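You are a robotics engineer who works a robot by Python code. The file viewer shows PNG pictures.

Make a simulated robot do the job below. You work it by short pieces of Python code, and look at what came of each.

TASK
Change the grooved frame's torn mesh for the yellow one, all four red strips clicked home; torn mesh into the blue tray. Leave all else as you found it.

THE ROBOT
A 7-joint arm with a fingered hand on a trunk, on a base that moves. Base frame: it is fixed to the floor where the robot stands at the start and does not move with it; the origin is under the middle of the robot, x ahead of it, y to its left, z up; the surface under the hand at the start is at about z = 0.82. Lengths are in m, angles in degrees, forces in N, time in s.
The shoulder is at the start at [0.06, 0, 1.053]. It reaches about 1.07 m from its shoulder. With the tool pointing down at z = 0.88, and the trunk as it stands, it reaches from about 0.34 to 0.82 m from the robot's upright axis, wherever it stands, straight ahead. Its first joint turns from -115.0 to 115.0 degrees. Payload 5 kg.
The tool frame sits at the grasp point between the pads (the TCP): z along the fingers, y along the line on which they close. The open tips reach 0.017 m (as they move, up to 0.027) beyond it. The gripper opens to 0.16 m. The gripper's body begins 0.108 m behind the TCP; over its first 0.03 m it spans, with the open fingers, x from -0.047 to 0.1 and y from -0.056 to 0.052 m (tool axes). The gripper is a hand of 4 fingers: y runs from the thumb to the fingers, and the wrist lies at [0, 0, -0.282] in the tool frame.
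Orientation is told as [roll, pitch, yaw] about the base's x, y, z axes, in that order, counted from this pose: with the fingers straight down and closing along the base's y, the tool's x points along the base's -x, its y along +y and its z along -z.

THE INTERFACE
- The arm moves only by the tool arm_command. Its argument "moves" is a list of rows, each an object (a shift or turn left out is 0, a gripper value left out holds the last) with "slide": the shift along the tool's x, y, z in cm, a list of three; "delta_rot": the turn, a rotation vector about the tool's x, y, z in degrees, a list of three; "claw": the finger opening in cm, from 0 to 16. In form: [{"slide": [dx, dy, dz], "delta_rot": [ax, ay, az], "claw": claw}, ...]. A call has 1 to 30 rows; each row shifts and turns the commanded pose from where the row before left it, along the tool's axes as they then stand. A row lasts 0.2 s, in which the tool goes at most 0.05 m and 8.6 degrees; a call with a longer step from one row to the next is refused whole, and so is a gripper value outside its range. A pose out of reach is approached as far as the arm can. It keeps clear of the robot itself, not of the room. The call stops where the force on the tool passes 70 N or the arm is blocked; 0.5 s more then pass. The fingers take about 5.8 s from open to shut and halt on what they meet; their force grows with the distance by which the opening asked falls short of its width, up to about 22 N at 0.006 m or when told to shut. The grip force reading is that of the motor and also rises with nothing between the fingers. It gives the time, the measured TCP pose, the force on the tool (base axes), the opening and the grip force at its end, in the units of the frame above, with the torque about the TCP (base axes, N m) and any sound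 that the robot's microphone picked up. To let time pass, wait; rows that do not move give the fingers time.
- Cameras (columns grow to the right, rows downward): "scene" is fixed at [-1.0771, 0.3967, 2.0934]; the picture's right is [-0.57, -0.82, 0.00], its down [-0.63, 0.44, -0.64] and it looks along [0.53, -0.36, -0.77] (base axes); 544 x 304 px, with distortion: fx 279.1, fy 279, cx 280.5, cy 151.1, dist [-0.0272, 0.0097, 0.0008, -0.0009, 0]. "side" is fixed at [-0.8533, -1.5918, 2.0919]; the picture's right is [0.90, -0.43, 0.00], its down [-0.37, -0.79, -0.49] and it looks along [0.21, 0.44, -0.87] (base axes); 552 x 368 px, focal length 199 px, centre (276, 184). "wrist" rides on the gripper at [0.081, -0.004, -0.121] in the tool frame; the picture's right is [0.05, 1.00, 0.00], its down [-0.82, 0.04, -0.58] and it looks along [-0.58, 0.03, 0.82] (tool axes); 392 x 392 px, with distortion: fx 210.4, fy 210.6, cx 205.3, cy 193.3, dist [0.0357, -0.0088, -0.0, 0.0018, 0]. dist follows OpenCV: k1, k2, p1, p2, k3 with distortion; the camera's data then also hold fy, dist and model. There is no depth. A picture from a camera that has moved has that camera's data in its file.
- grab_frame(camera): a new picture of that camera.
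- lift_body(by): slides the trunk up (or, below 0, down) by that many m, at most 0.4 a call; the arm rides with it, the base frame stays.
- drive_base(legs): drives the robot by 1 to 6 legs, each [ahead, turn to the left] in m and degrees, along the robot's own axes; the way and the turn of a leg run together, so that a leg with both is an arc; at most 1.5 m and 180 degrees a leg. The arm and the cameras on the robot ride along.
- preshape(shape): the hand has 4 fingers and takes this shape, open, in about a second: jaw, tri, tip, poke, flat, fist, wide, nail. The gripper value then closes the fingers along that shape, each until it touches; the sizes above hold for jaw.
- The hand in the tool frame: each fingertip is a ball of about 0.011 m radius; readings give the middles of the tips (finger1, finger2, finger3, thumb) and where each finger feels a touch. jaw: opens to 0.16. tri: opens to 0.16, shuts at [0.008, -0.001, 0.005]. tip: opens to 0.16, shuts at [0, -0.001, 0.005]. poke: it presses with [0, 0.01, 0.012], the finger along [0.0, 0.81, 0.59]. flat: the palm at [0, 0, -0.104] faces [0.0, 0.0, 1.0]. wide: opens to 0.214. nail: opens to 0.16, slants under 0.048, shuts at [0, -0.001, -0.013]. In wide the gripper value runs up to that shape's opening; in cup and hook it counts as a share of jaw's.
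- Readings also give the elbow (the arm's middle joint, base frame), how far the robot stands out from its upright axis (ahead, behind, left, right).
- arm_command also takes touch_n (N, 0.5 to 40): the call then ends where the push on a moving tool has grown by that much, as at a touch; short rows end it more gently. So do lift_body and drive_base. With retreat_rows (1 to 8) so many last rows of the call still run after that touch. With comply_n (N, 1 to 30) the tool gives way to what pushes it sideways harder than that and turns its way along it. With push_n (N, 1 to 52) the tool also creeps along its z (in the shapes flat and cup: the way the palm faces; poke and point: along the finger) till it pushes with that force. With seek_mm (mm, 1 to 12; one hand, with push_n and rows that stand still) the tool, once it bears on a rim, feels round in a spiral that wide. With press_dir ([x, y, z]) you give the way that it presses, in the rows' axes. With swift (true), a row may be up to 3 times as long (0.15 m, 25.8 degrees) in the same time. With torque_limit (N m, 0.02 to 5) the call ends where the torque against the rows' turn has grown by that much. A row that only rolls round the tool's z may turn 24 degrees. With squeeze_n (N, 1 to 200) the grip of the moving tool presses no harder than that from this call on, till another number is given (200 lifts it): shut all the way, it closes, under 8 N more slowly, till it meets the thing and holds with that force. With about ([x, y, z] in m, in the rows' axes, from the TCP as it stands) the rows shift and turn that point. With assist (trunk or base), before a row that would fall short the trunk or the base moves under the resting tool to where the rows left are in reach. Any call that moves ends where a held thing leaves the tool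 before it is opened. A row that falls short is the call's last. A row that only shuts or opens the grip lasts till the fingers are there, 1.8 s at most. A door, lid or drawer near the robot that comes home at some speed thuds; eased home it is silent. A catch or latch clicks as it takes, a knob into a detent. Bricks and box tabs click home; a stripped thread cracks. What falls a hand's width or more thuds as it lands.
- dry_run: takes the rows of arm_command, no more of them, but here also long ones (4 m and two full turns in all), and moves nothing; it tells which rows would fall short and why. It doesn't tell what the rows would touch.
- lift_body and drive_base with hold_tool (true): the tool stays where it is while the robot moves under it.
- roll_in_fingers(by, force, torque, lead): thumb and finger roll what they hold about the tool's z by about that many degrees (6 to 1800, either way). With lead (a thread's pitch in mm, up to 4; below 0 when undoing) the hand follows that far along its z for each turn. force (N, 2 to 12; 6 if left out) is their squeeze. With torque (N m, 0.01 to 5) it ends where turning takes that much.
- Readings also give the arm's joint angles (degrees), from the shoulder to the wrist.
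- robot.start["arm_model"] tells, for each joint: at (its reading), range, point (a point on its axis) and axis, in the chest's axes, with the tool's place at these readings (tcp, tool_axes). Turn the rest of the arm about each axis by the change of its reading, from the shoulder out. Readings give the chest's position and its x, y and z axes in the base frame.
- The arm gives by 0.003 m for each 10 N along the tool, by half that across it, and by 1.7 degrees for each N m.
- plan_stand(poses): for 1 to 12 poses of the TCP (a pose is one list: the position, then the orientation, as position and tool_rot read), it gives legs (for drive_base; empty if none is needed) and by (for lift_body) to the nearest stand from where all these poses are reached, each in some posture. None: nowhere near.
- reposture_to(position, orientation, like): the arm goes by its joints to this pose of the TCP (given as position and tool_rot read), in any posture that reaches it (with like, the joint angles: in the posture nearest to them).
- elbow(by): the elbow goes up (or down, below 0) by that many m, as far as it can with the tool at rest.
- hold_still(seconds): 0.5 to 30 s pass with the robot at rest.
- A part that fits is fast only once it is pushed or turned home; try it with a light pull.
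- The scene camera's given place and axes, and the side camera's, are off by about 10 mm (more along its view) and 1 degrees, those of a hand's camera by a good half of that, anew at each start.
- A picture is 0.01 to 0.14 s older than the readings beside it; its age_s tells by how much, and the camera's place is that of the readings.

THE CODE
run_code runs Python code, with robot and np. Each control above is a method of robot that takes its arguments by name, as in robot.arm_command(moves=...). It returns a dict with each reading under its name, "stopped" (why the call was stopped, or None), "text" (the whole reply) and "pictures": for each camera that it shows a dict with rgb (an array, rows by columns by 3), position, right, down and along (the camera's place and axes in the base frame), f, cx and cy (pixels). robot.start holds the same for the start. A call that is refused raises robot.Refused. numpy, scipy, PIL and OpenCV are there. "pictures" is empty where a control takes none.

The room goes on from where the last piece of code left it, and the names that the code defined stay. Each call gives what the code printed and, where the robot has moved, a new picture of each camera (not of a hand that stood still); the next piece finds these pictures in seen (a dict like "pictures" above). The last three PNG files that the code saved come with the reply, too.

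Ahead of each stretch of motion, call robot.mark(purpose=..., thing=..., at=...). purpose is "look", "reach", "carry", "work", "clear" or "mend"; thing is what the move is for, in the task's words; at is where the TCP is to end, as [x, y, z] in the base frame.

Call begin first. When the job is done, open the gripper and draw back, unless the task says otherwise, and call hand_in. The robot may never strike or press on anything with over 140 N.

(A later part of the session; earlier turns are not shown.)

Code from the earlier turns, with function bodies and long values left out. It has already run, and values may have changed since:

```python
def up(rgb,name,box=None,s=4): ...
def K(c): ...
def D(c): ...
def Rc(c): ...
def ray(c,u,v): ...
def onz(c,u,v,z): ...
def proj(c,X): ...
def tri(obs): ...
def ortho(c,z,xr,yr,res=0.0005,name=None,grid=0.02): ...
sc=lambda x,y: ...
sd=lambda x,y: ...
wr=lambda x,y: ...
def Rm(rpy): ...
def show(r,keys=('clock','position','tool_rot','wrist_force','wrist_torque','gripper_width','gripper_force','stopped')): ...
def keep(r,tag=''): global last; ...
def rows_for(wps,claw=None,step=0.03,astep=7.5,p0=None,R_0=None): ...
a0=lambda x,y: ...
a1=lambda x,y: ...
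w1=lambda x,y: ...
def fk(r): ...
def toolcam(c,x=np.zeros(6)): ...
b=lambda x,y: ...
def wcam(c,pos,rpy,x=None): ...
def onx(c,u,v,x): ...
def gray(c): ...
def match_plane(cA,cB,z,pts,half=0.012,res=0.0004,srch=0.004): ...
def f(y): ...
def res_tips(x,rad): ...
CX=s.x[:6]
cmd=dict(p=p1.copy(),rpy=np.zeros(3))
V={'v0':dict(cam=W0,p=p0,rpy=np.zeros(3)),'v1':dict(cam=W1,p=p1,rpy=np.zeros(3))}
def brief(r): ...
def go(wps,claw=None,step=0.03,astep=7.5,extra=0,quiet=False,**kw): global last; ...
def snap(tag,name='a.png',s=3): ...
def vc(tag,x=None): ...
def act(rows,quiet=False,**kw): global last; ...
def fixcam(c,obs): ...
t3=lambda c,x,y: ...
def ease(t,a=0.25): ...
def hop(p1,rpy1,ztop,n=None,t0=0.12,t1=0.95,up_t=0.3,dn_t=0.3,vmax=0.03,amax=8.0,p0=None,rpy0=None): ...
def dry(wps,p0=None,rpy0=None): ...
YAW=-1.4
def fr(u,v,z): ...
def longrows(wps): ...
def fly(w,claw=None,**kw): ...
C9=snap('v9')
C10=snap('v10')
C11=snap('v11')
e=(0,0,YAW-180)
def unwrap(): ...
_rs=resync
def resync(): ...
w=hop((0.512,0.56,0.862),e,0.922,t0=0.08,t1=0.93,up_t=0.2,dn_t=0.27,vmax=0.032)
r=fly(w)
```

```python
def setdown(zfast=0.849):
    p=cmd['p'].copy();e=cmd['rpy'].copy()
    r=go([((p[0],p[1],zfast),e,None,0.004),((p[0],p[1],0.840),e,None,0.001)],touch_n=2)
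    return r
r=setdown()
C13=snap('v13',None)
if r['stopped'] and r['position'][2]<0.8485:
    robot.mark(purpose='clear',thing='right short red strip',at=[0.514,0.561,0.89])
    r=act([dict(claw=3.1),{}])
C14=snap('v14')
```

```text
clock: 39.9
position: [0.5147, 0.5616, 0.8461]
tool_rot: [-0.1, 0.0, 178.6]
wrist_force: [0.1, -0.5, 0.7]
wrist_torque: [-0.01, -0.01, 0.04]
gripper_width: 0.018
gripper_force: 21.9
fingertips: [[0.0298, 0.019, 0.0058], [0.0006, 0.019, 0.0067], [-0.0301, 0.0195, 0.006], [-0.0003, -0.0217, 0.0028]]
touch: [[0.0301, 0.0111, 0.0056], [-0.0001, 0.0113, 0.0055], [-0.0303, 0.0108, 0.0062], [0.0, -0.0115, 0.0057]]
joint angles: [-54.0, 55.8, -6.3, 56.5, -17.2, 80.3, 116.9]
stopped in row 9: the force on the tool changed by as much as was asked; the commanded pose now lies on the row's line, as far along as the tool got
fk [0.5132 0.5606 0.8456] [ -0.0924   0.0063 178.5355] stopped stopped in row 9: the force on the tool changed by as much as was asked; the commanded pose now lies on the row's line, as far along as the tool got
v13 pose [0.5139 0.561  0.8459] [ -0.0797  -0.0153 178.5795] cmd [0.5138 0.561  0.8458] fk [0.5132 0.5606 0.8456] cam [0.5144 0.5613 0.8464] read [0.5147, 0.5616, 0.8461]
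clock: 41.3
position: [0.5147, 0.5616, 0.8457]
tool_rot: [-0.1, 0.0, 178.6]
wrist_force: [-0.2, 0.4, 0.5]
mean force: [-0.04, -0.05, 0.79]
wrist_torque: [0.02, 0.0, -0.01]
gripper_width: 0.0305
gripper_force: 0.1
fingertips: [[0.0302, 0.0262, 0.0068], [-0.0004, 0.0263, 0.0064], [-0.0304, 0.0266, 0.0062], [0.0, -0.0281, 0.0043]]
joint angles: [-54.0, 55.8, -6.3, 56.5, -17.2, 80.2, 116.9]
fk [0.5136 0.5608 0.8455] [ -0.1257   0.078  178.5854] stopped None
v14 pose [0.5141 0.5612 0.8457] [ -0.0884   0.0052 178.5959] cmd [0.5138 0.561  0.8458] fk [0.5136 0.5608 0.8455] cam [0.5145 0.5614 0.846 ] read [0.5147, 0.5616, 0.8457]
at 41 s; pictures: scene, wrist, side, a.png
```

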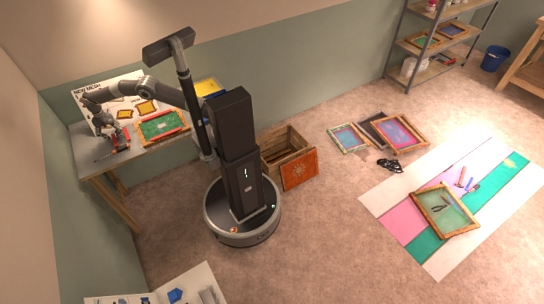

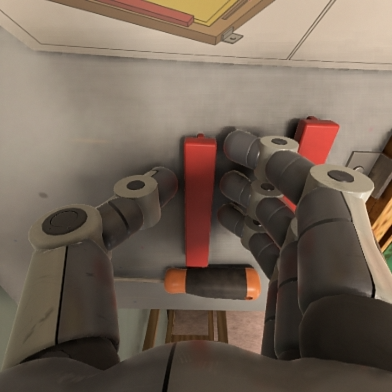

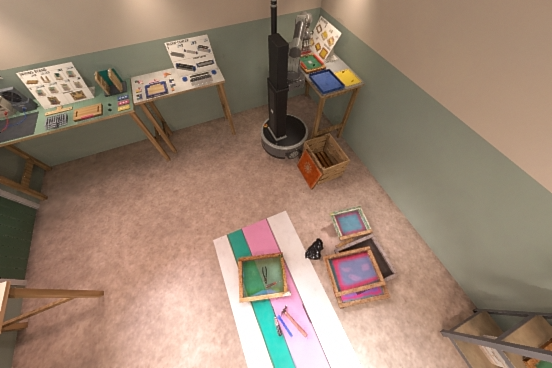

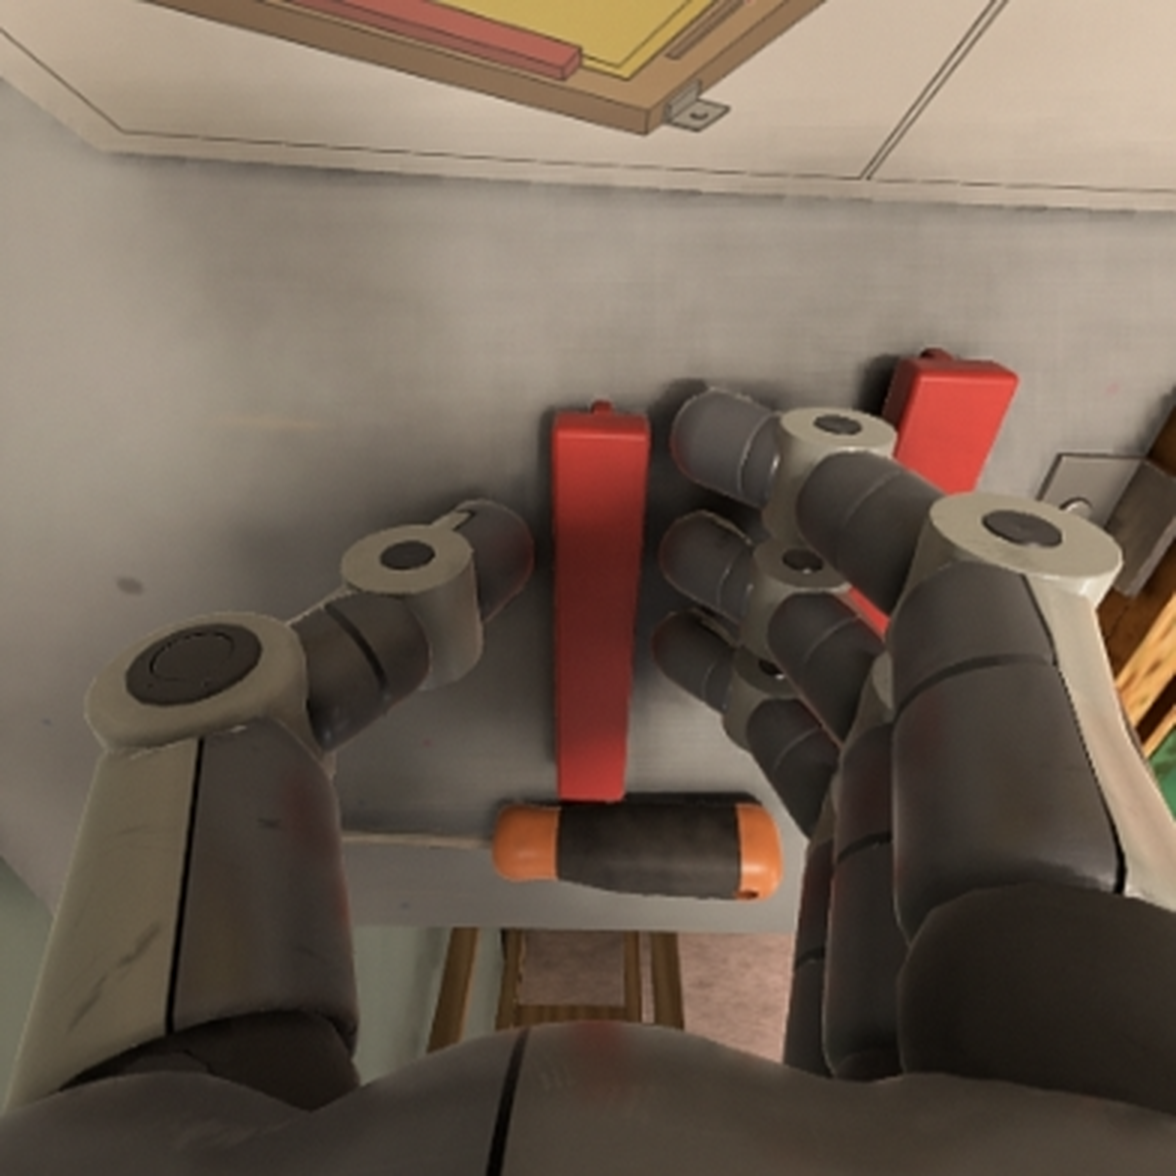

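```python
PR=dict(p=V['v14']['p'].copy())
tc=toolcam(C14,CX)
for n,(u,v,x) in dict(thK=(408,554,0.012),thKout=(341,572,0.012),thK2=(192,660,0.014),thK2out=(85,705,0.014),f1K=(838,425,0.041),f1Kout=(897,440,0.041),f1K2=(1022,528,0.042),f1K2out=(1122,560,0.042)).items(): print(n,onx(tc,u/3-.5,v/3-.5,x))
FC=np.array([0.4287,0.2764])
e=(0,0,YAW-90)
robot.mark(purpose='reach',thing='near long red strip',at=list(map(float,fr(-0.103,0.008,0.866))))
w=hop(fr(-0.103,0.008,0.895),e,0.918,t0=0.14,t1=0.97,up_t=0.28,dn_t=0.22,vmax=0.032)
print([a[0].round(3).tolist() for a in w])
r=fly(w)
C15=snap('v15')
ortho(C15,0.8605,(0.26,0.56),(0.1,0.42),res=0.0003,name='b.png')
```

```text
thK [ 0.012  -0.0382 -0.0164]
thKout [ 0.012  -0.049  -0.0235]
thK2 [ 0.014  -0.0613 -0.051 ]
thK2out [ 0.014  -0.0705 -0.0606]
f1K [ 0.041   0.0432 -0.0127]
f1Kout [ 0.041   0.0518 -0.019 ]
f1K2 [ 0.042   0.0562 -0.051 ]
f1K2out [ 0.042   0.0646 -0.0582]
[[0.514, 0.561, 0.869], [0.514, 0.561, 0.89], [0.513, 0.56, 0.906], [0.507, 0.551, 0.916], [0.497, 0.536, 0.918], [0.481, 0.513, 0.918], [0.463, 0.487, 0.918], [0.445, 0.461, 0.918], [0.428, 0.435, 0.918], [0.41, 0.409, 0.918], [0.392, 0.383, 0.918], [0.374, 0.358, 0.918], [0.357, 0.332, 0.918], [0.342, 0.31, 0.916], [0.332, 0.295, 0.908], [0.327, 0.288, 0.898], [0.326, 0.287, 0.895]]
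clock: 45.0
position: [0.3255, 0.285, 0.895]
tool_rot: [0.3, 0.2, -91.4]
wrist_force: [0.6, -0.3, -0.1]
wrist_torque: [0.0, -0.01, 0.01]
gripper_width: 0.0306
gripper_force: 0.2
fingertips: [[0.0302, 0.0262, 0.0068], [-0.0004, 0.0263, 0.0064], [-0.0304, 0.0266, 0.0062], [0.0, -0.0281, 0.0043]]
joint angles: [-39.3, 7.2, 8.2, 129.0, -15.0, 50.8, 36.6]
fk [0.325  0.2852 0.8946] [  0.2602   0.135  -91.3409] stopped None
v15 pose [0.3256 0.2853 0.8951] [  0.2726   0.1521 -91.3641] cmd [0.3259 0.2869 0.895 ] fk [0.325  0.2852 0.8946] cam [0.327  0.2856 0.8961] read [0.3255, 0.285, 0.895]
at 45 s; pictures: scene, wrist, side, a.png, b.png
```

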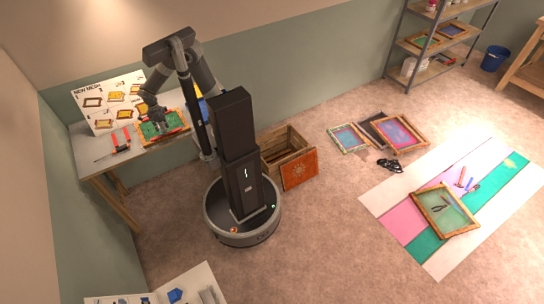

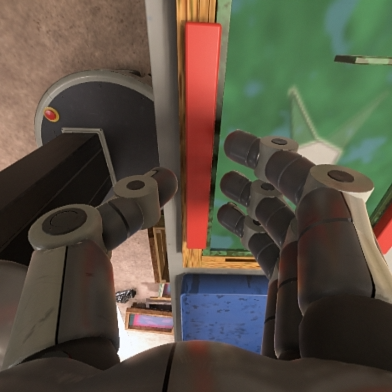

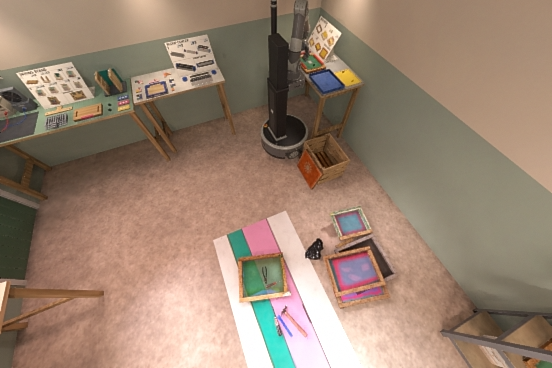

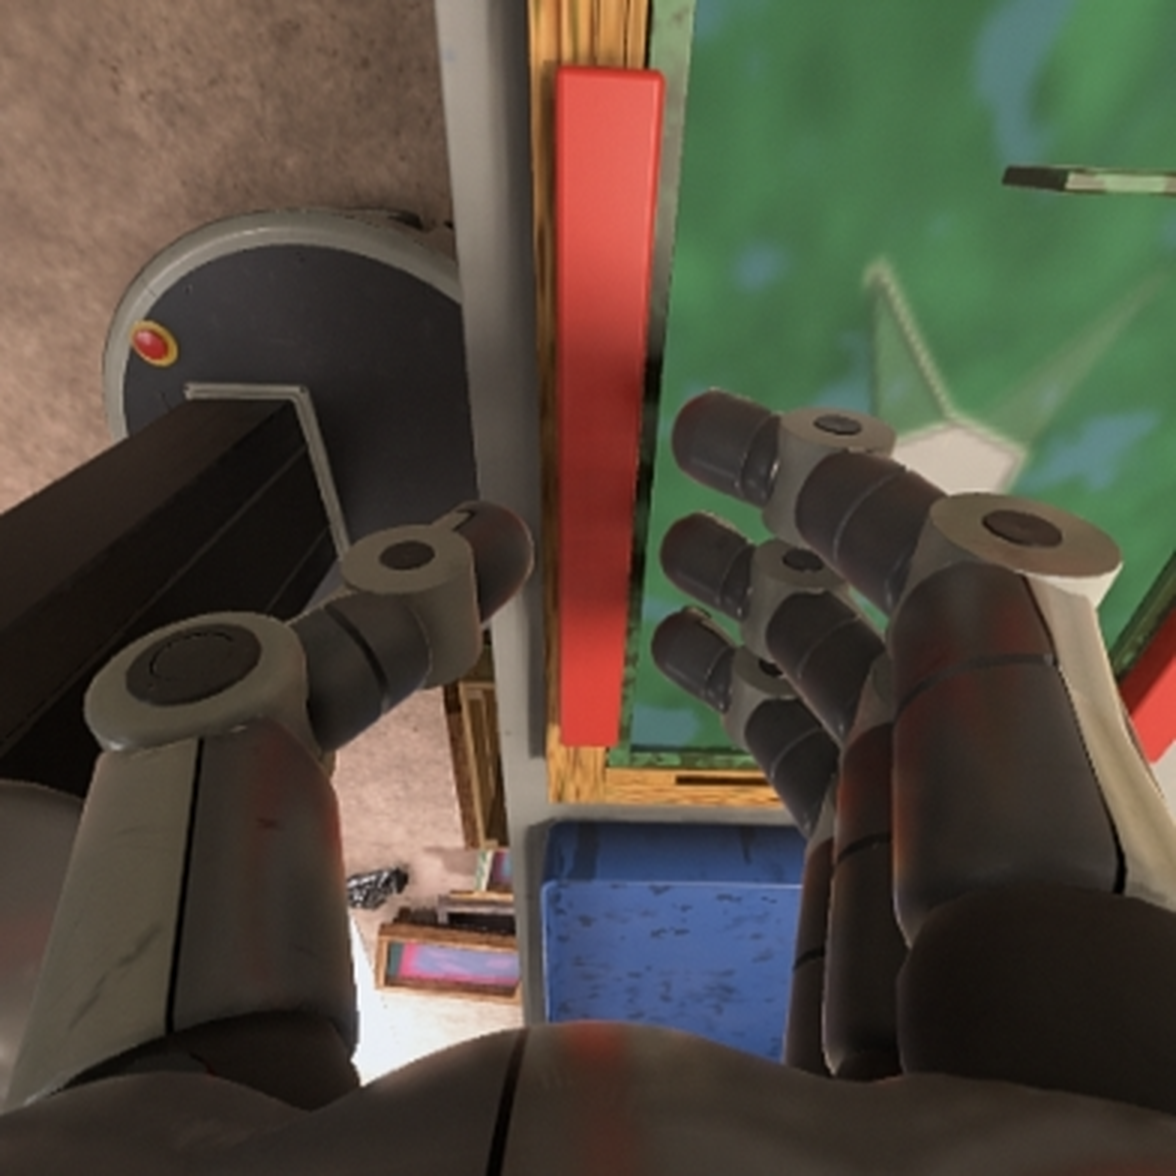

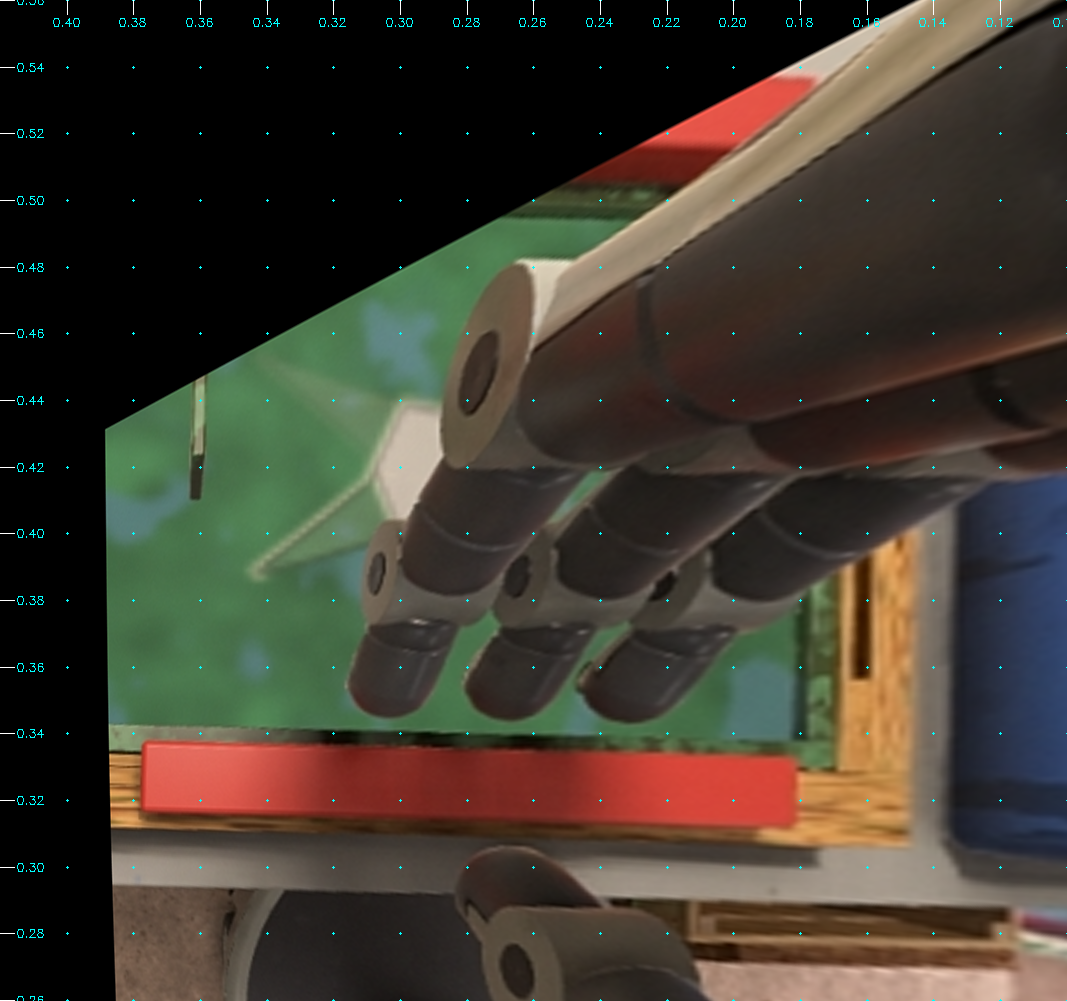

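```python
def here(tag):
    cmd['p']=V[tag]['p'].copy()
here('v15')
e=(0,0,YAW-90+0.1)
r=go([((0.3248,0.287,0.884),e,None,0.006),((0.3248,0.287,0.871),e,None,0.005),((0.3248,0.287,0.859),e,None,0.0012)],touch_n=3)
if r['stopped'] and r['position'][2]<0.869:
    r=act([dict(claw=0),{},{}],push_n=4)
C16=snap('v16')
```

```text
clock: 47.7
position: [0.3264, 0.2887, 0.8662]
tool_rot: [0.3, 0.2, -91.5]
wrist_force: [0.0, 0.3, 0.7]
wrist_torque: [-0.01, 0.01, -0.03]
gripper_width: 0.0315
gripper_force: 0.0
fingertips: [[0.0304, 0.0259, 0.0063], [-0.0003, 0.0259, 0.006], [-0.0304, 0.0266, 0.0062], [0.0, -0.0281, 0.0043]]
joint angles: [-39.9, 10.7, 8.2, 129.9, -14.6, 45.6, 39.6]
stopped in row 11: the force on the tool changed by as much as was asked; the commanded pose now lies on the row's line, as far along as the tool got
fk [0.3247 0.2891 0.8665] [  0.371    0.1157 -91.4102] stopped stopped in row 11: the force on the tool changed by as much as was asked; the commanded pose now lies on the row's line, as far along as the tool got
clock: 49.8
position: [0.3249, 0.2889, 0.866]
tool_rot: [0.6, 0.2, -91.5]
wrist_force: [2.1, 1.7, 1.8]
mean force: [2.85, 0.34, 3.93]
wrist_torque: [0.03, -0.08, 0.0]
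gripper_width: 0.0194
gripper_force: 22.4
fingertips: [[0.0303, 0.0193, 0.0057], [0.0001, 0.0186, 0.0057], [-0.0297, 0.0188, 0.0062], [-0.0006, -0.0212, 0.0037]]
touch: [[0.0307, 0.0126, 0.0079], [-0.0007, 0.0107, 0.0081], [-0.0302, 0.0117, 0.0061], [-0.0005, -0.0107, 0.0051]]
joint angles: [-39.8, 10.7, 8.2, 130.1, -14.5, 45.2, 39.7]
fk [0.325  0.2884 0.8654] [  0.4526   0.2183 -91.481 ] stopped None
v16 pose [0.3252 0.2889 0.866 ] [  0.4969   0.2117 -91.4853] cmd [0.325  0.2886 0.8657] fk [0.325  0.2884 0.8654] cam [0.326  0.2897 0.8671] read [0.3249, 0.2889, 0.866]
at 50 s; pictures: scene, wrist, side, a.png
```

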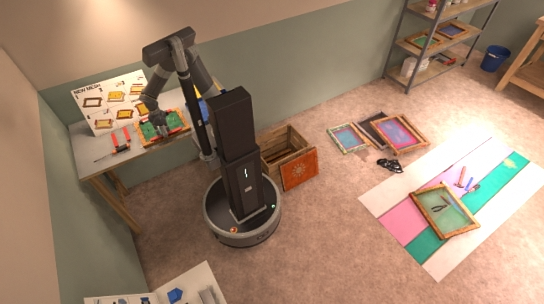

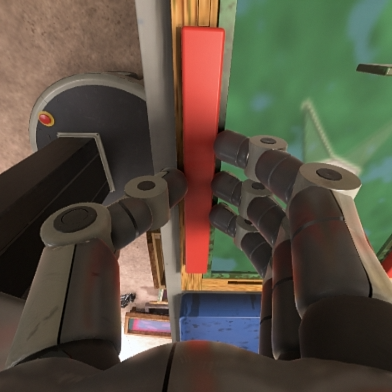

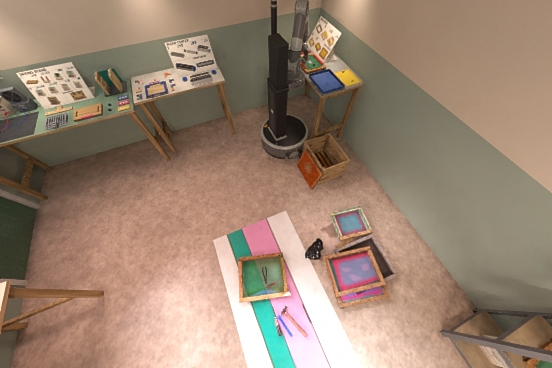

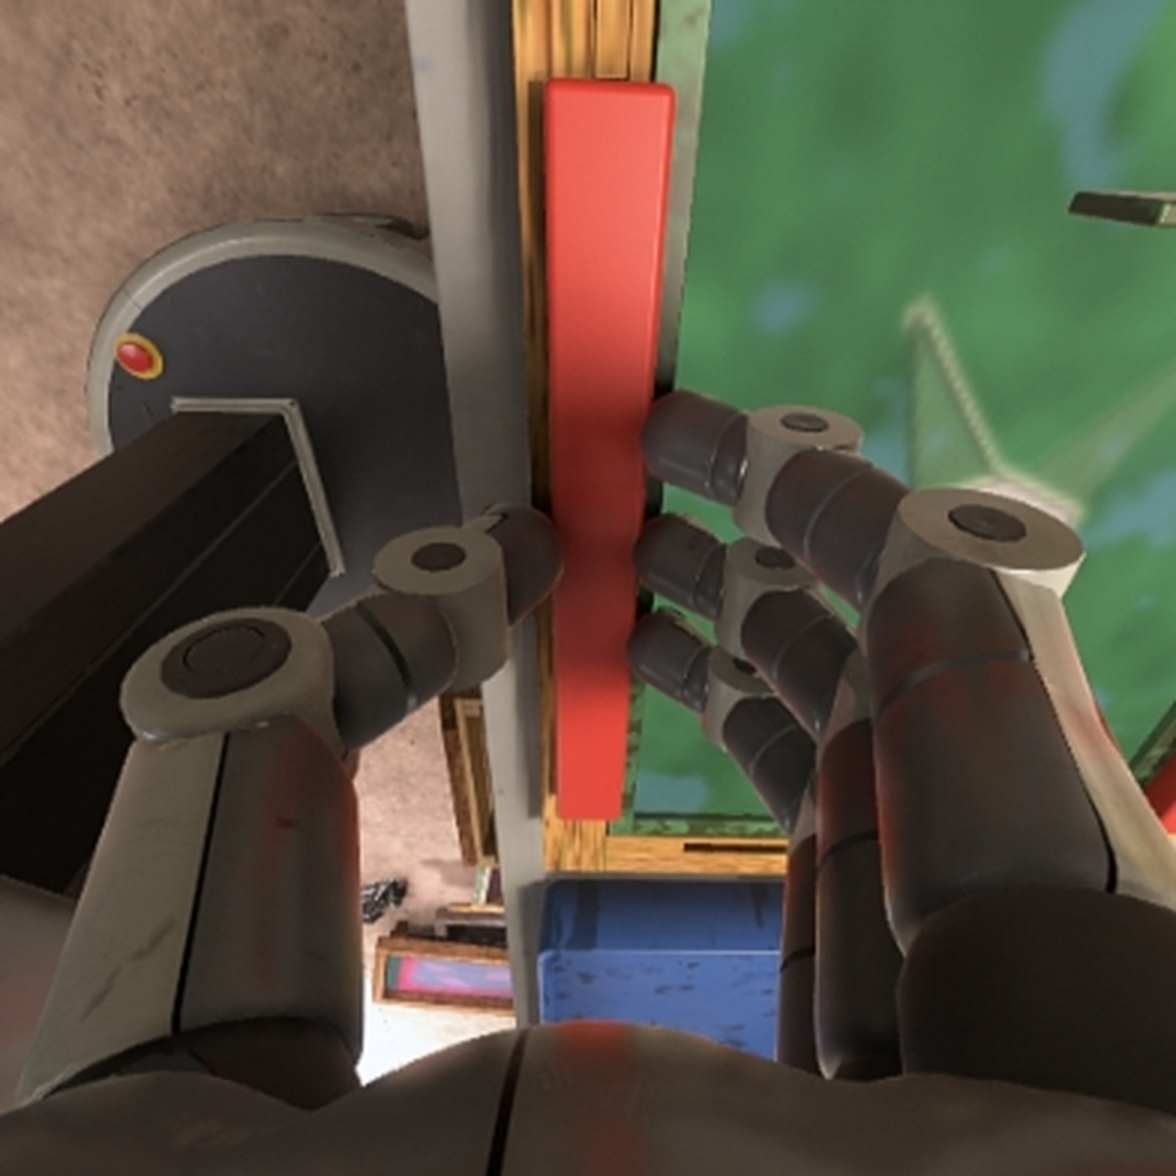

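```python
robot.mark(purpose='work',thing='near long red strip',at=[0.325,0.288,0.884])
def pull(dy=0.0,dx=0.0):
    r=act([dict(slide=[dx,dy,-0.1]) for _ in range(5)]+[dict(slide=[0,0,-d]) for d in (0.2,0.3,0.4,0.4)]);resync();return r
cmd['rpy']=np.array([0,0,YAW-90+0.1])
r=pull(0.008)
C17=snap('v17')
print(cmd)
print('tray rim',tri([t3(C9,968,103),t3(C11,988,90),t3(C10,1025,92)]))
for z in (0.85,0.855,0.86,0.865): print(z,onz(*t3(C9,900,285),z),onz(*t3(C10,935,290),z),onz(*t3(C15,700,884),z),onz(*t3(C16,700,952),z))
print('tray base',onz(*t3(C9,860,270),0.822),onz(*t3(C15,700,824),0.822))
```

```text
clock: 51.9
position: [0.326, 0.2872, 0.8822]
tool_rot: [0.2, 0.1, -91.6]
wrist_force: [0.9, 0.3, -0.5]
wrist_torque: [0.03, 0.01, 0.02]
gripper_width: 0.0188
gripper_force: 21.8
fingertips: [[0.0303, 0.0193, 0.0057], [0.0001, 0.0186, 0.0057], [-0.0297, 0.0188, 0.0062], [-0.0006, -0.0212, 0.0037]]
touch: [[0.0301, 0.01, 0.0053], [-0.0007, 0.0101, 0.0057], [-0.0299, 0.0103, 0.0066], [0.0001, -0.012, 0.0059]]
joint angles: [-39.6, 8.8, 8.4, 129.3, -14.8, 48.5, 38.3]
heard: pop
fk [0.3242 0.2887 0.8824] [  0.3163   0.1887 -91.5311] stopped None
v17 pose [0.3247 0.2881 0.8825] [  0.2723   0.1133 -91.5435] cmd [0.3249 0.2881 0.8823] fk [0.3242 0.2887 0.8824] cam [0.3243 0.2879 0.8829] read [0.326, 0.2872, 0.8822]
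{'p': array([0.3249, 0.2881, 0.8823]), 'rpy': array([  0. ,   0. , -91.3])}
tray rim (array([0.5452, 0.0688, 0.8501]), [0.0003, 0.0003, 0.0002])
0.85 [0.5101 0.0732 0.85  ] [0.5138 0.0742 0.85  ] [0.3757 0.0703 0.85  ] [0.3717 0.0698 0.85  ]
0.855 [0.511  0.0753 0.855 ] [0.5147 0.0765 0.855 ] [0.3743 0.0791 0.855 ] [0.37   0.0805 0.855 ]
0.86 [0.5118 0.0773 0.86  ] [0.5155 0.0789 0.86  ] [0.3729 0.0878 0.86  ] [0.3684 0.0912 0.86  ]
0.865 [0.5127 0.0794 0.865 ] [0.5164 0.0812 0.865 ] [0.3714 0.0966 0.865 ] [0.3668 0.1019 0.865 ]
tray base [0.5091 0.0739 0.822 ] [0.3785 0.0772 0.822 ]
at 52 s; pictures: scene, wrist, side, a.png
```

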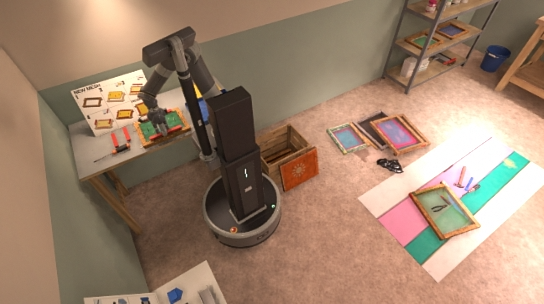

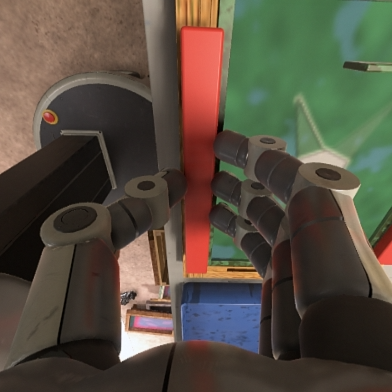

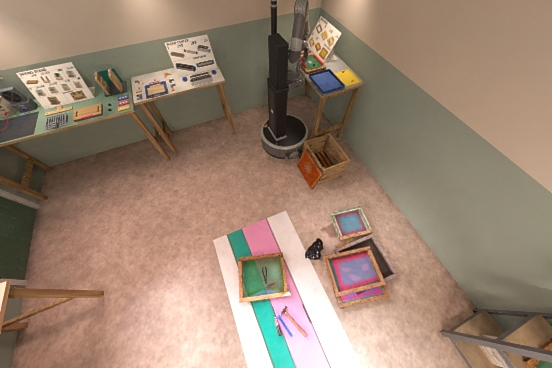

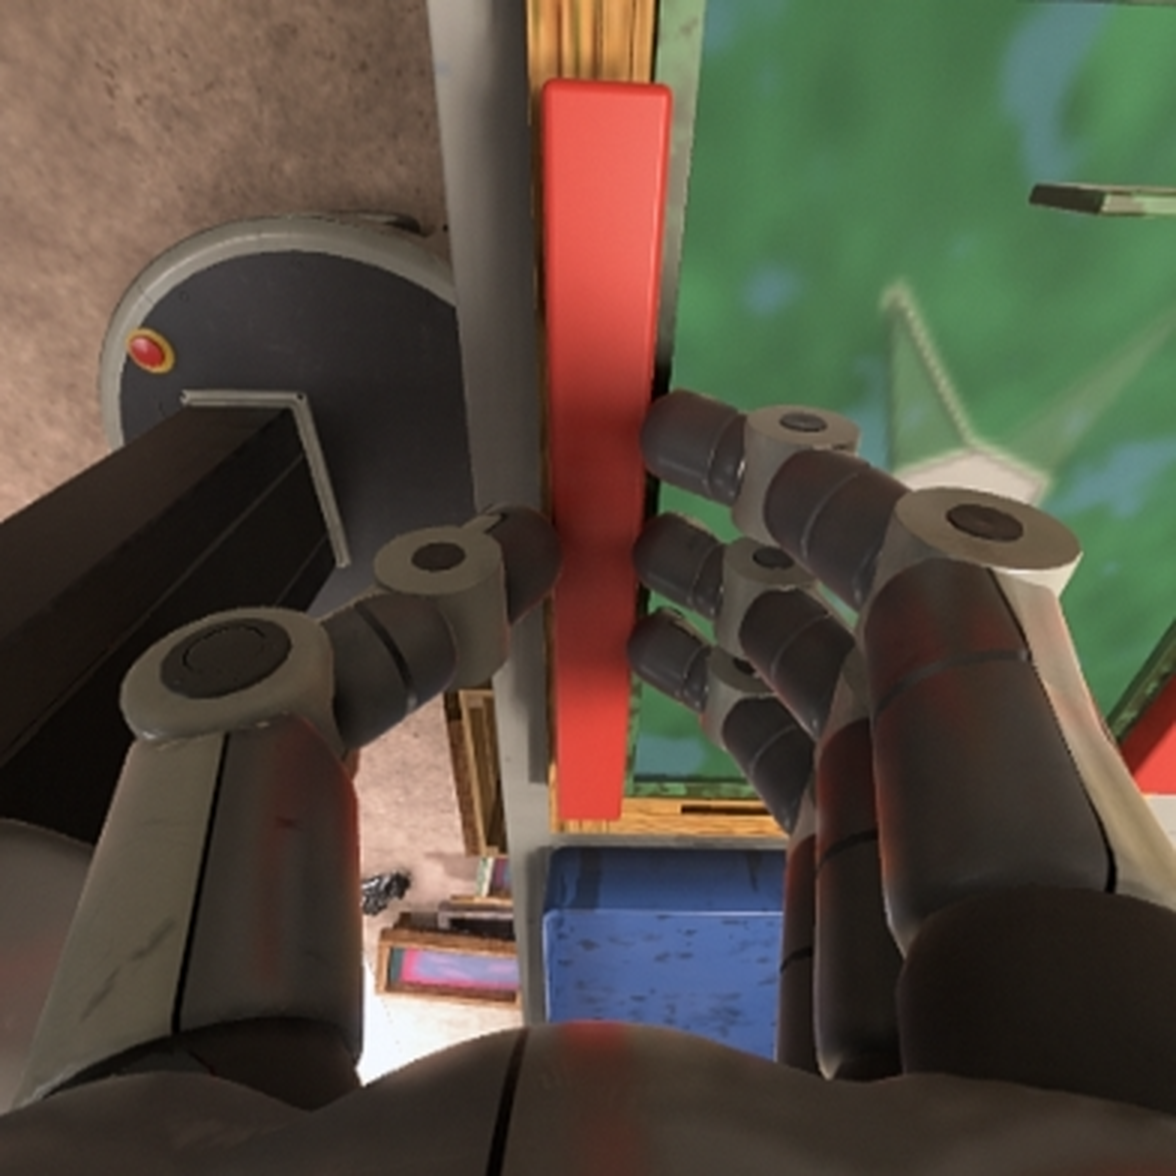

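```python
robot.mark(purpose='carry',thing='near long red strip',at=[0.662,0.08,0.846])
w=hop((0.662,0.08,0.885),(0,0,0),0.922,t0=0.08,t1=0.96,up_t=0.2,dn_t=0.24,vmax=0.03)
dry(w)
r=fly(w)
C18=snap('v18')
ortho(C18,0.823,(0.53,0.85),(-0.15,0.3),res=0.0004,name='b.png')
```

```text
21 every row is in reach
fingertips at the last pose, as now bent (base frame): [[0.632, 0.098, 0.879], [0.662, 0.098, 0.879], [0.692, 0.098, 0.879], [0.662, 0.058, 0.882]]
clock: 56.6
position: [0.6617, 0.0787, 0.8845]
tool_rot: [0.1, -0.1, -0.5]
wrist_force: [0.7, -0.6, 0.0]
wrist_torque: [-0.02, 0.03, -0.01]
gripper_width: 0.0187
gripper_force: 22.3
fingertips: [[0.0303, 0.0193, 0.0057], [0.0001, 0.0186, 0.0057], [-0.0297, 0.0188, 0.0062], [-0.0006, -0.0212, 0.0037]]
touch: [[0.03, 0.0103, 0.0056], [0.0004, 0.0097, 0.0057], [-0.0308, 0.0093, 0.0061], [0.0001, -0.0117, 0.0058]]
joint angles: [-1.5, 35.4, 8.3, 87.8, -23.9, 67.0, -96.5]
fk [0.6614 0.0787 0.8846] [ 0.1372 -0.082  -0.506 ] stopped None
v18 pose [0.6618 0.0787 0.8851] [ 0.1429 -0.124  -0.4802] cmd [0.662 0.08  0.885] fk [0.6614 0.0787 0.8846] cam [0.6626 0.0789 0.8867] read [0.6617, 0.0787, 0.8845]
at 57 s; pictures: scene, wrist, side, a.png, b.png
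```

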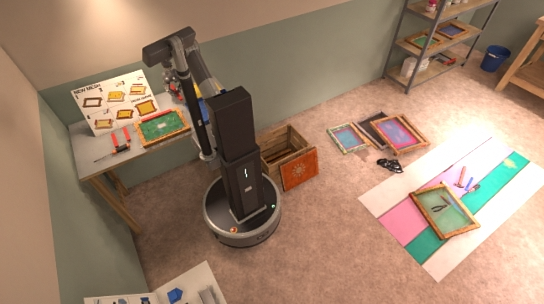

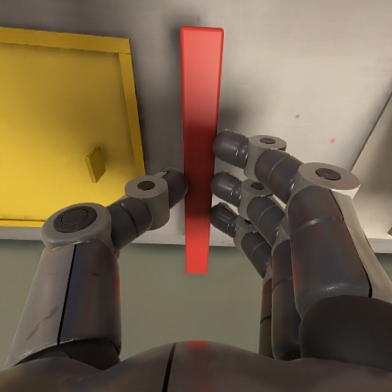

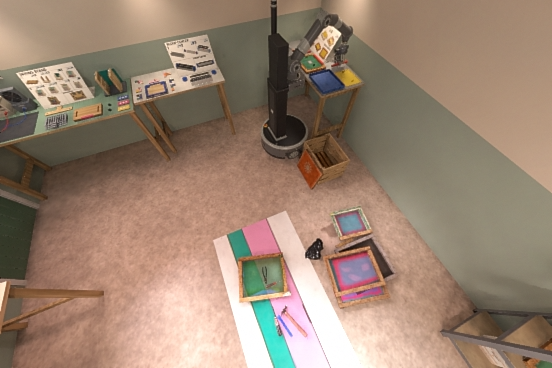

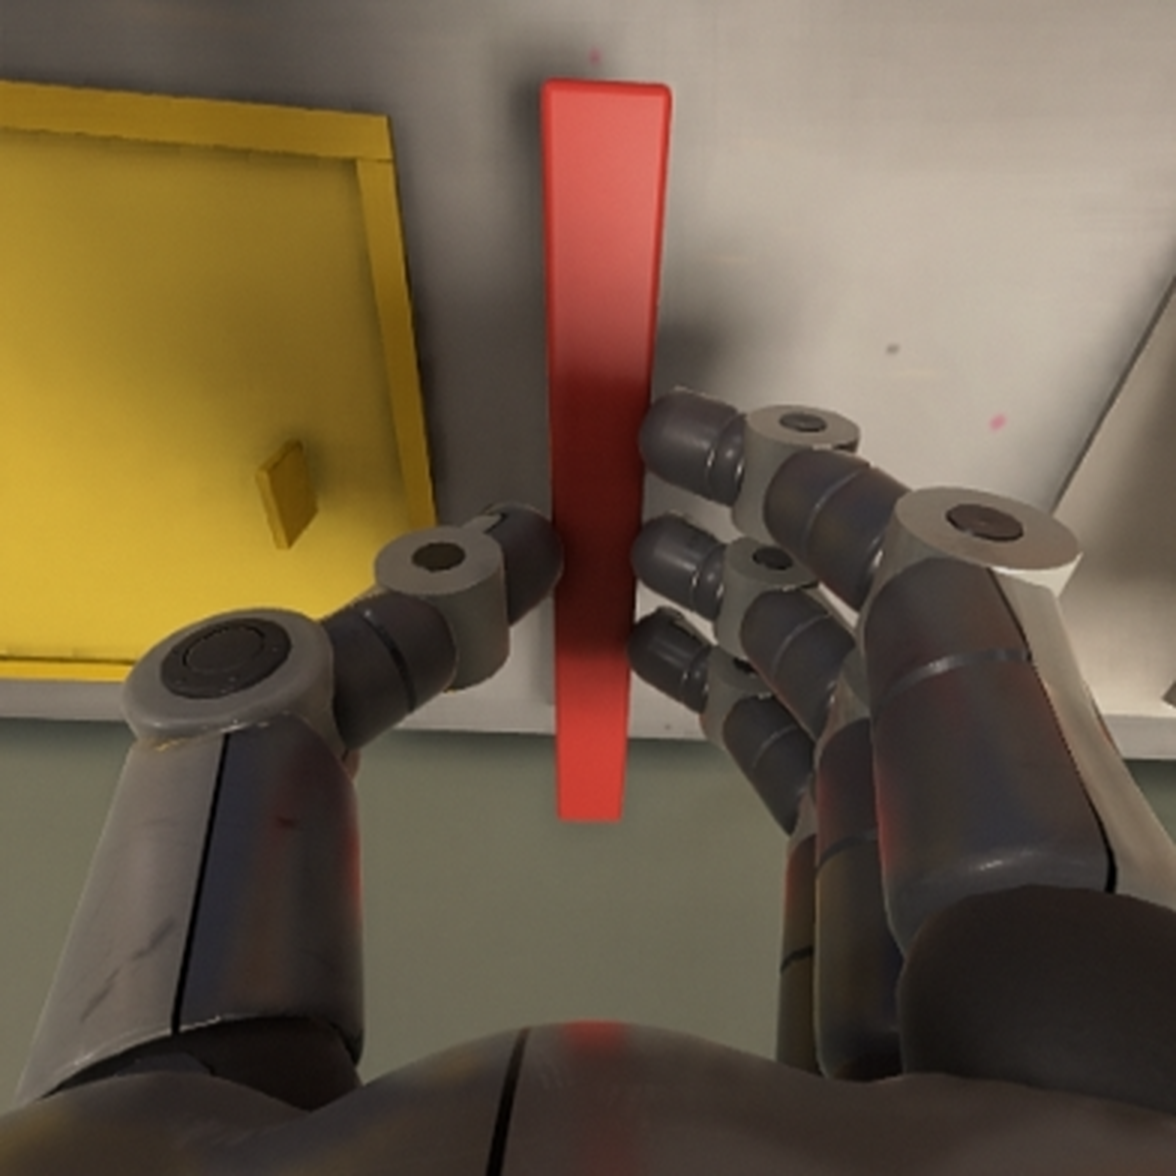

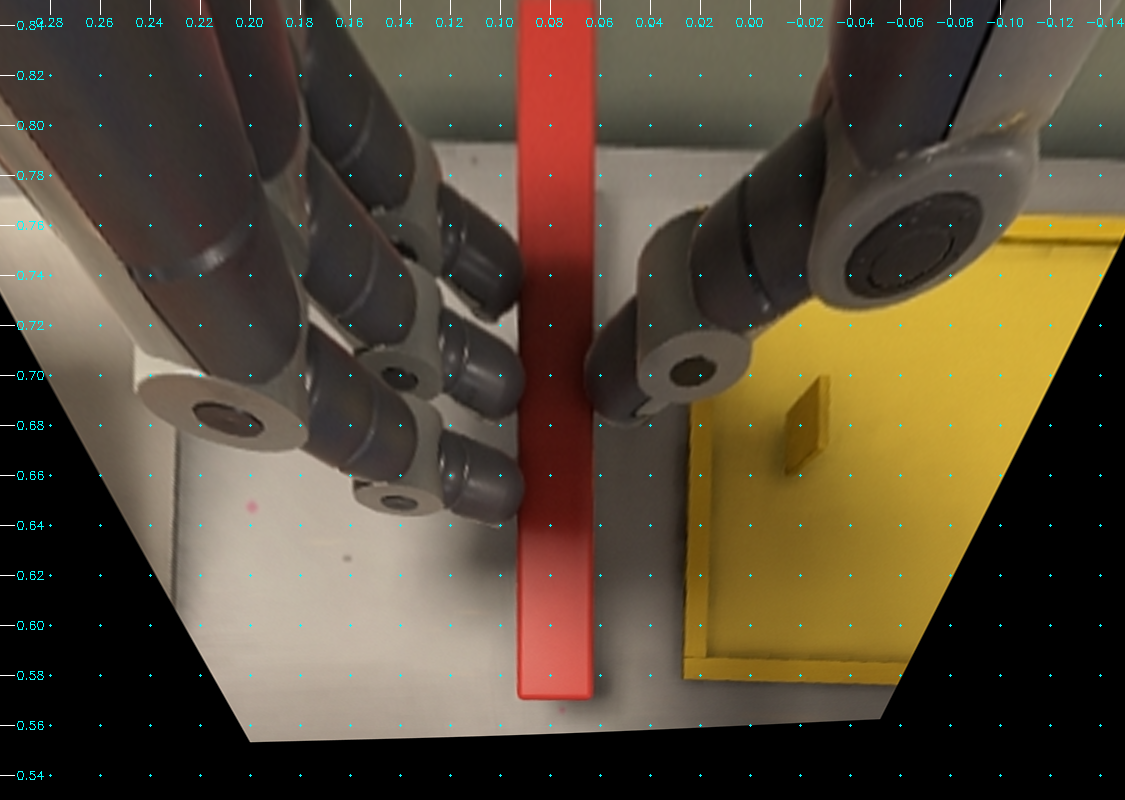

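```python
here('v18');e=cmd['rpy'].copy()
r=go([((0.662,0.076,0.858),e,None,0.009)],quiet=True)
r=setdown(0.850)
C19=snap('v19',None)
if r['stopped'] and r['position'][2]<0.8485:
    robot.mark(purpose='clear',thing='near long red strip',at=[0.662,0.076,0.89])
    r=act([dict(claw=3.1),{}])
C20=snap('v20')
```

```text
clock: 59.9
position: [0.6613, 0.077, 0.8461]
tool_rot: [0.2, 0.0, 0.0]
wrist_force: [-0.9, 1.1, 1.5]
wrist_torque: [0.0, -0.04, 0.0]
gripper_width: 0.0185
gripper_force: 21.6
fingertips: [[0.0299, 0.0181, 0.0062], [0.0, 0.0179, 0.0063], [-0.0297, 0.0188, 0.0062], [-0.0006, -0.0212, 0.0037]]
touch: [[0.0294, 0.0101, 0.006], [-0.0008, 0.01, 0.0061], [-0.0305, 0.0112, 0.0065], [-0.0004, -0.0124, 0.0041]]
joint angles: [-1.2, 38.3, 8.4, 89.2, -23.1, 61.9, -95.0]
stopped in row 8: the force on the tool changed by as much as was asked; the commanded pose now lies on the row's line, as far along as the tool got
fk [0.6616 0.0764 0.8457] [ 0.1068 -0.069  -0.0197] stopped stopped in row 8: the force on the tool changed by as much as was asked; the commanded pose now lies on the row's line, as far along as the tool got
v19 pose [0.6616 0.0765 0.8459] [ 0.1453 -0.096   0.0231] cmd [0.6615 0.0766 0.8458] fk [0.6616 0.0764 0.8457] cam [0.6619 0.076  0.846 ] read [0.6613, 0.077, 0.8461]
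clock: 61.3
position: [0.6613, 0.077, 0.8459]
tool_rot: [0.2, 0.0, 0.0]
wrist_force: [-0.2, 0.4, -0.4]
mean force: [0.13, -0.12, 0.48]
wrist_torque: [0.02, -0.02, -0.01]
gripper_width: 0.0307
gripper_force: 0.1
fingertips: [[0.0293, 0.0262, 0.0066], [0.0003, 0.0266, 0.0064], [-0.0294, 0.0265, 0.0064], [0.0002, -0.0281, 0.0038]]
joint angles: [-1.2, 38.3, 8.4, 89.2, -23.1, 61.9, -95.0]
fk [0.6615 0.0764 0.8457] [ 0.1068 -0.0632 -0.0197] stopped None
v20 pose [0.6616 0.0765 0.8458] [ 0.1468 -0.0867  0.0246] cmd [0.6615 0.0766 0.8458] fk [0.6615 0.0764 0.8457] cam [0.662  0.076  0.8459] read [0.6613, 0.077, 0.8459]
at 61 s; pictures: scene, wrist, side, a.png
```

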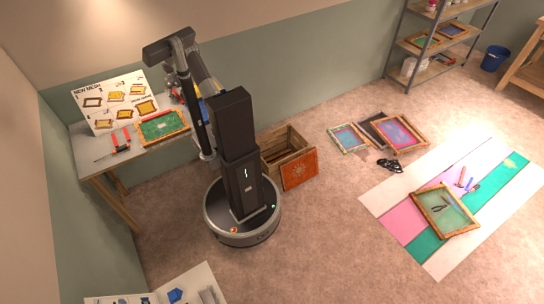

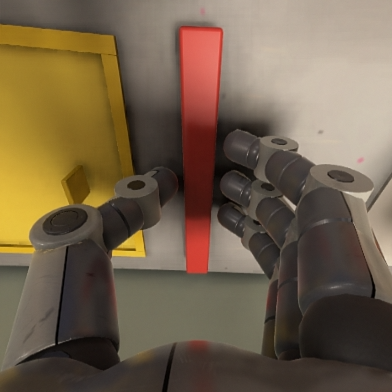

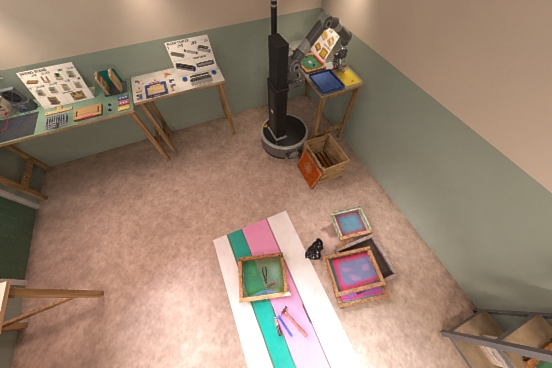

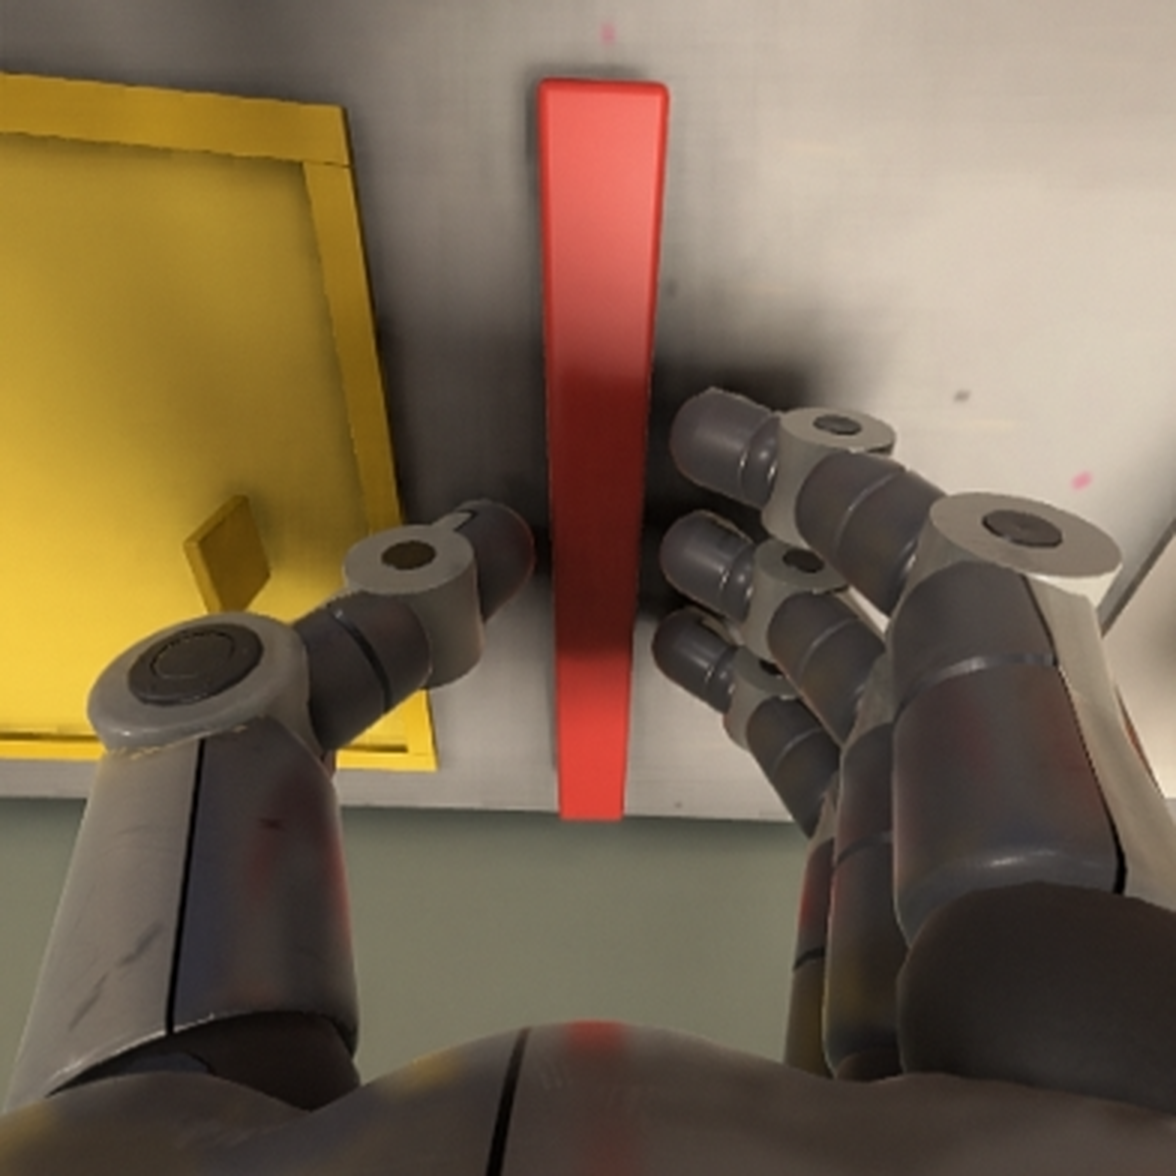

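```python
PN=dict(p=V['v20']['p'].copy())
def hop(p1,rpy1,ztop,n=None,t0=0.12,t1=0.95,up_t=0.3,dn_t=0.3,vmax=0.03,amax=8.0,p0=None,rpy0=None,via=None):
    p0=cmd['p'] if p0 is None else np.array(p0);rpy0=cmd['rpy'] if rpy0 is None else np.array(rpy0);p1=np.array(p1,float);rpy1=np.array(rpy1,float)
    c=(p0+p1)/2 if via is None else np.array([via[0],via[1],0])
    for N in range(n or 8,61):
        t=np.arange(0,N+1)/N;s=ease((t-t0)/(t1-t0))[:,None];sr=ease((t-t0)/(t1-t0),0.08)
        Pp=p0*(1-s)**2+2*c*s*(1-s)+p1*s*s;E=rpy0+(rpy1-rpy0)*sr[:,None]
        Pp[:,2]=p0[2]+(ztop-p0[2])*np.sin(np.pi/2*np.clip(t/up_t,0,1))+(p1[2]-ztop)*ease((t-1+dn_t)/dn_t,0.4)
        if np.linalg.norm(np.diff(Pp,axis=0),axis=1).max()<=vmax and np.linalg.norm(np.diff(E,axis=0),axis=1).max()<=amax: break
    return [(Pp[i],E[i]) for i in range(1,N+1)]
HP=[(x,y,z) for x in (-0.045,0,0.045) for y,z in ((0.072,-0.05),(0.056,-0.012),(0.04,0.018),(0.055,-0.11))]+[(x,y,z) for x in (-0.015,0.015) for y,z in ((-0.078,-0.05),(-0.053,-0.016),(-0.04,0.018))]+[(0.11,y,-0.108) for y in (-0.056,0.055)]
LONG=[(x,y,0.024) for x in np.linspace(-0.11,0.09,9) for y in (-0.011,0.011)]
def poster_gap(w,extra=()):
    H=np.array(HP+list(extra));m=9
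    for p,e in [a[:2] for a in w]:
        X=p+H@Rm(e).T
        dx=np.maximum(0,(0.583+0.47*(X[:,2]-0.82)-X[:,0])*0.9);dy=np.maximum(0,0.23-X[:,1]);m=min(m,np.hypot(dx,dy).min())
    return round(float(m),4)
e=(0,0,YAW-90)
robot.mark(purpose='reach',thing='far long red strip',at=[0.531,0.283,0.866])
w=hop((0.531,0.283,0.895),e,0.915,t0=0.17,t1=0.97,up_t=0.3,dn_t=0.25,vmax=0.03,via=(0.52,0.11))
print(poster_gap(w),[a[0].round(3).tolist() for a in w]);dry(w)
assert poster_gap(w)>0.018
r=fly(w)
C21=snap('v21')
ortho(C21,0.8605,(0.40,0.62),(0.1,0.42),res=0.00027,name='b.png')
```

```text
0.0322 [[0.661, 0.077, 0.868], [0.661, 0.077, 0.888], [0.661, 0.077, 0.903], [0.654, 0.079, 0.913], [0.639, 0.083, 0.915], [0.617, 0.093, 0.915], [0.594, 0.106, 0.915], [0.575, 0.123, 0.915], [0.56, 0.142, 0.915], [0.547, 0.165, 0.915], [0.538, 0.191, 0.915], [0.533, 0.219, 0.915], [0.53, 0.249, 0.912], [0.53, 0.27, 0.905], [0.531, 0.281, 0.898], [0.531, 0.283, 0.895]]
16 every row is in reach
fingertips at the last pose, as now bent (base frame): [[0.559, 0.313, 0.889], [0.558, 0.283, 0.888], [0.557, 0.253, 0.888], [0.504, 0.284, 0.891]]
clock: 64.9
position: [0.5325, 0.2839, 0.895]
tool_rot: [-0.1, -0.2, -91.6]
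wrist_force: [0.7, -0.2, 0.6]
wrist_torque: [0.0, 0.01, 0.02]
gripper_width: 0.0308
gripper_force: 0.0
fingertips: [[0.0293, 0.0262, 0.0066], [0.0003, 0.0266, 0.0064], [-0.0294, 0.0265, 0.0064], [0.0002, -0.0281, 0.0038]]
joint angles: [-33.3, 27.3, -2.9, 99.3, -15.5, 62.8, 14.4]
fk [0.5317 0.2834 0.895 ] [ -0.0912  -0.2241 -91.5355] stopped None
v21 pose [0.532  0.2835 0.8951] [ -0.0909  -0.2067 -91.5712] cmd [0.531 0.283 0.895] fk [0.5317 0.2834 0.895 ] cam [0.5322 0.2833 0.8953] read [0.5325, 0.2839, 0.895]
at 65 s; pictures: scene, wrist, side, a.png, b.png
```

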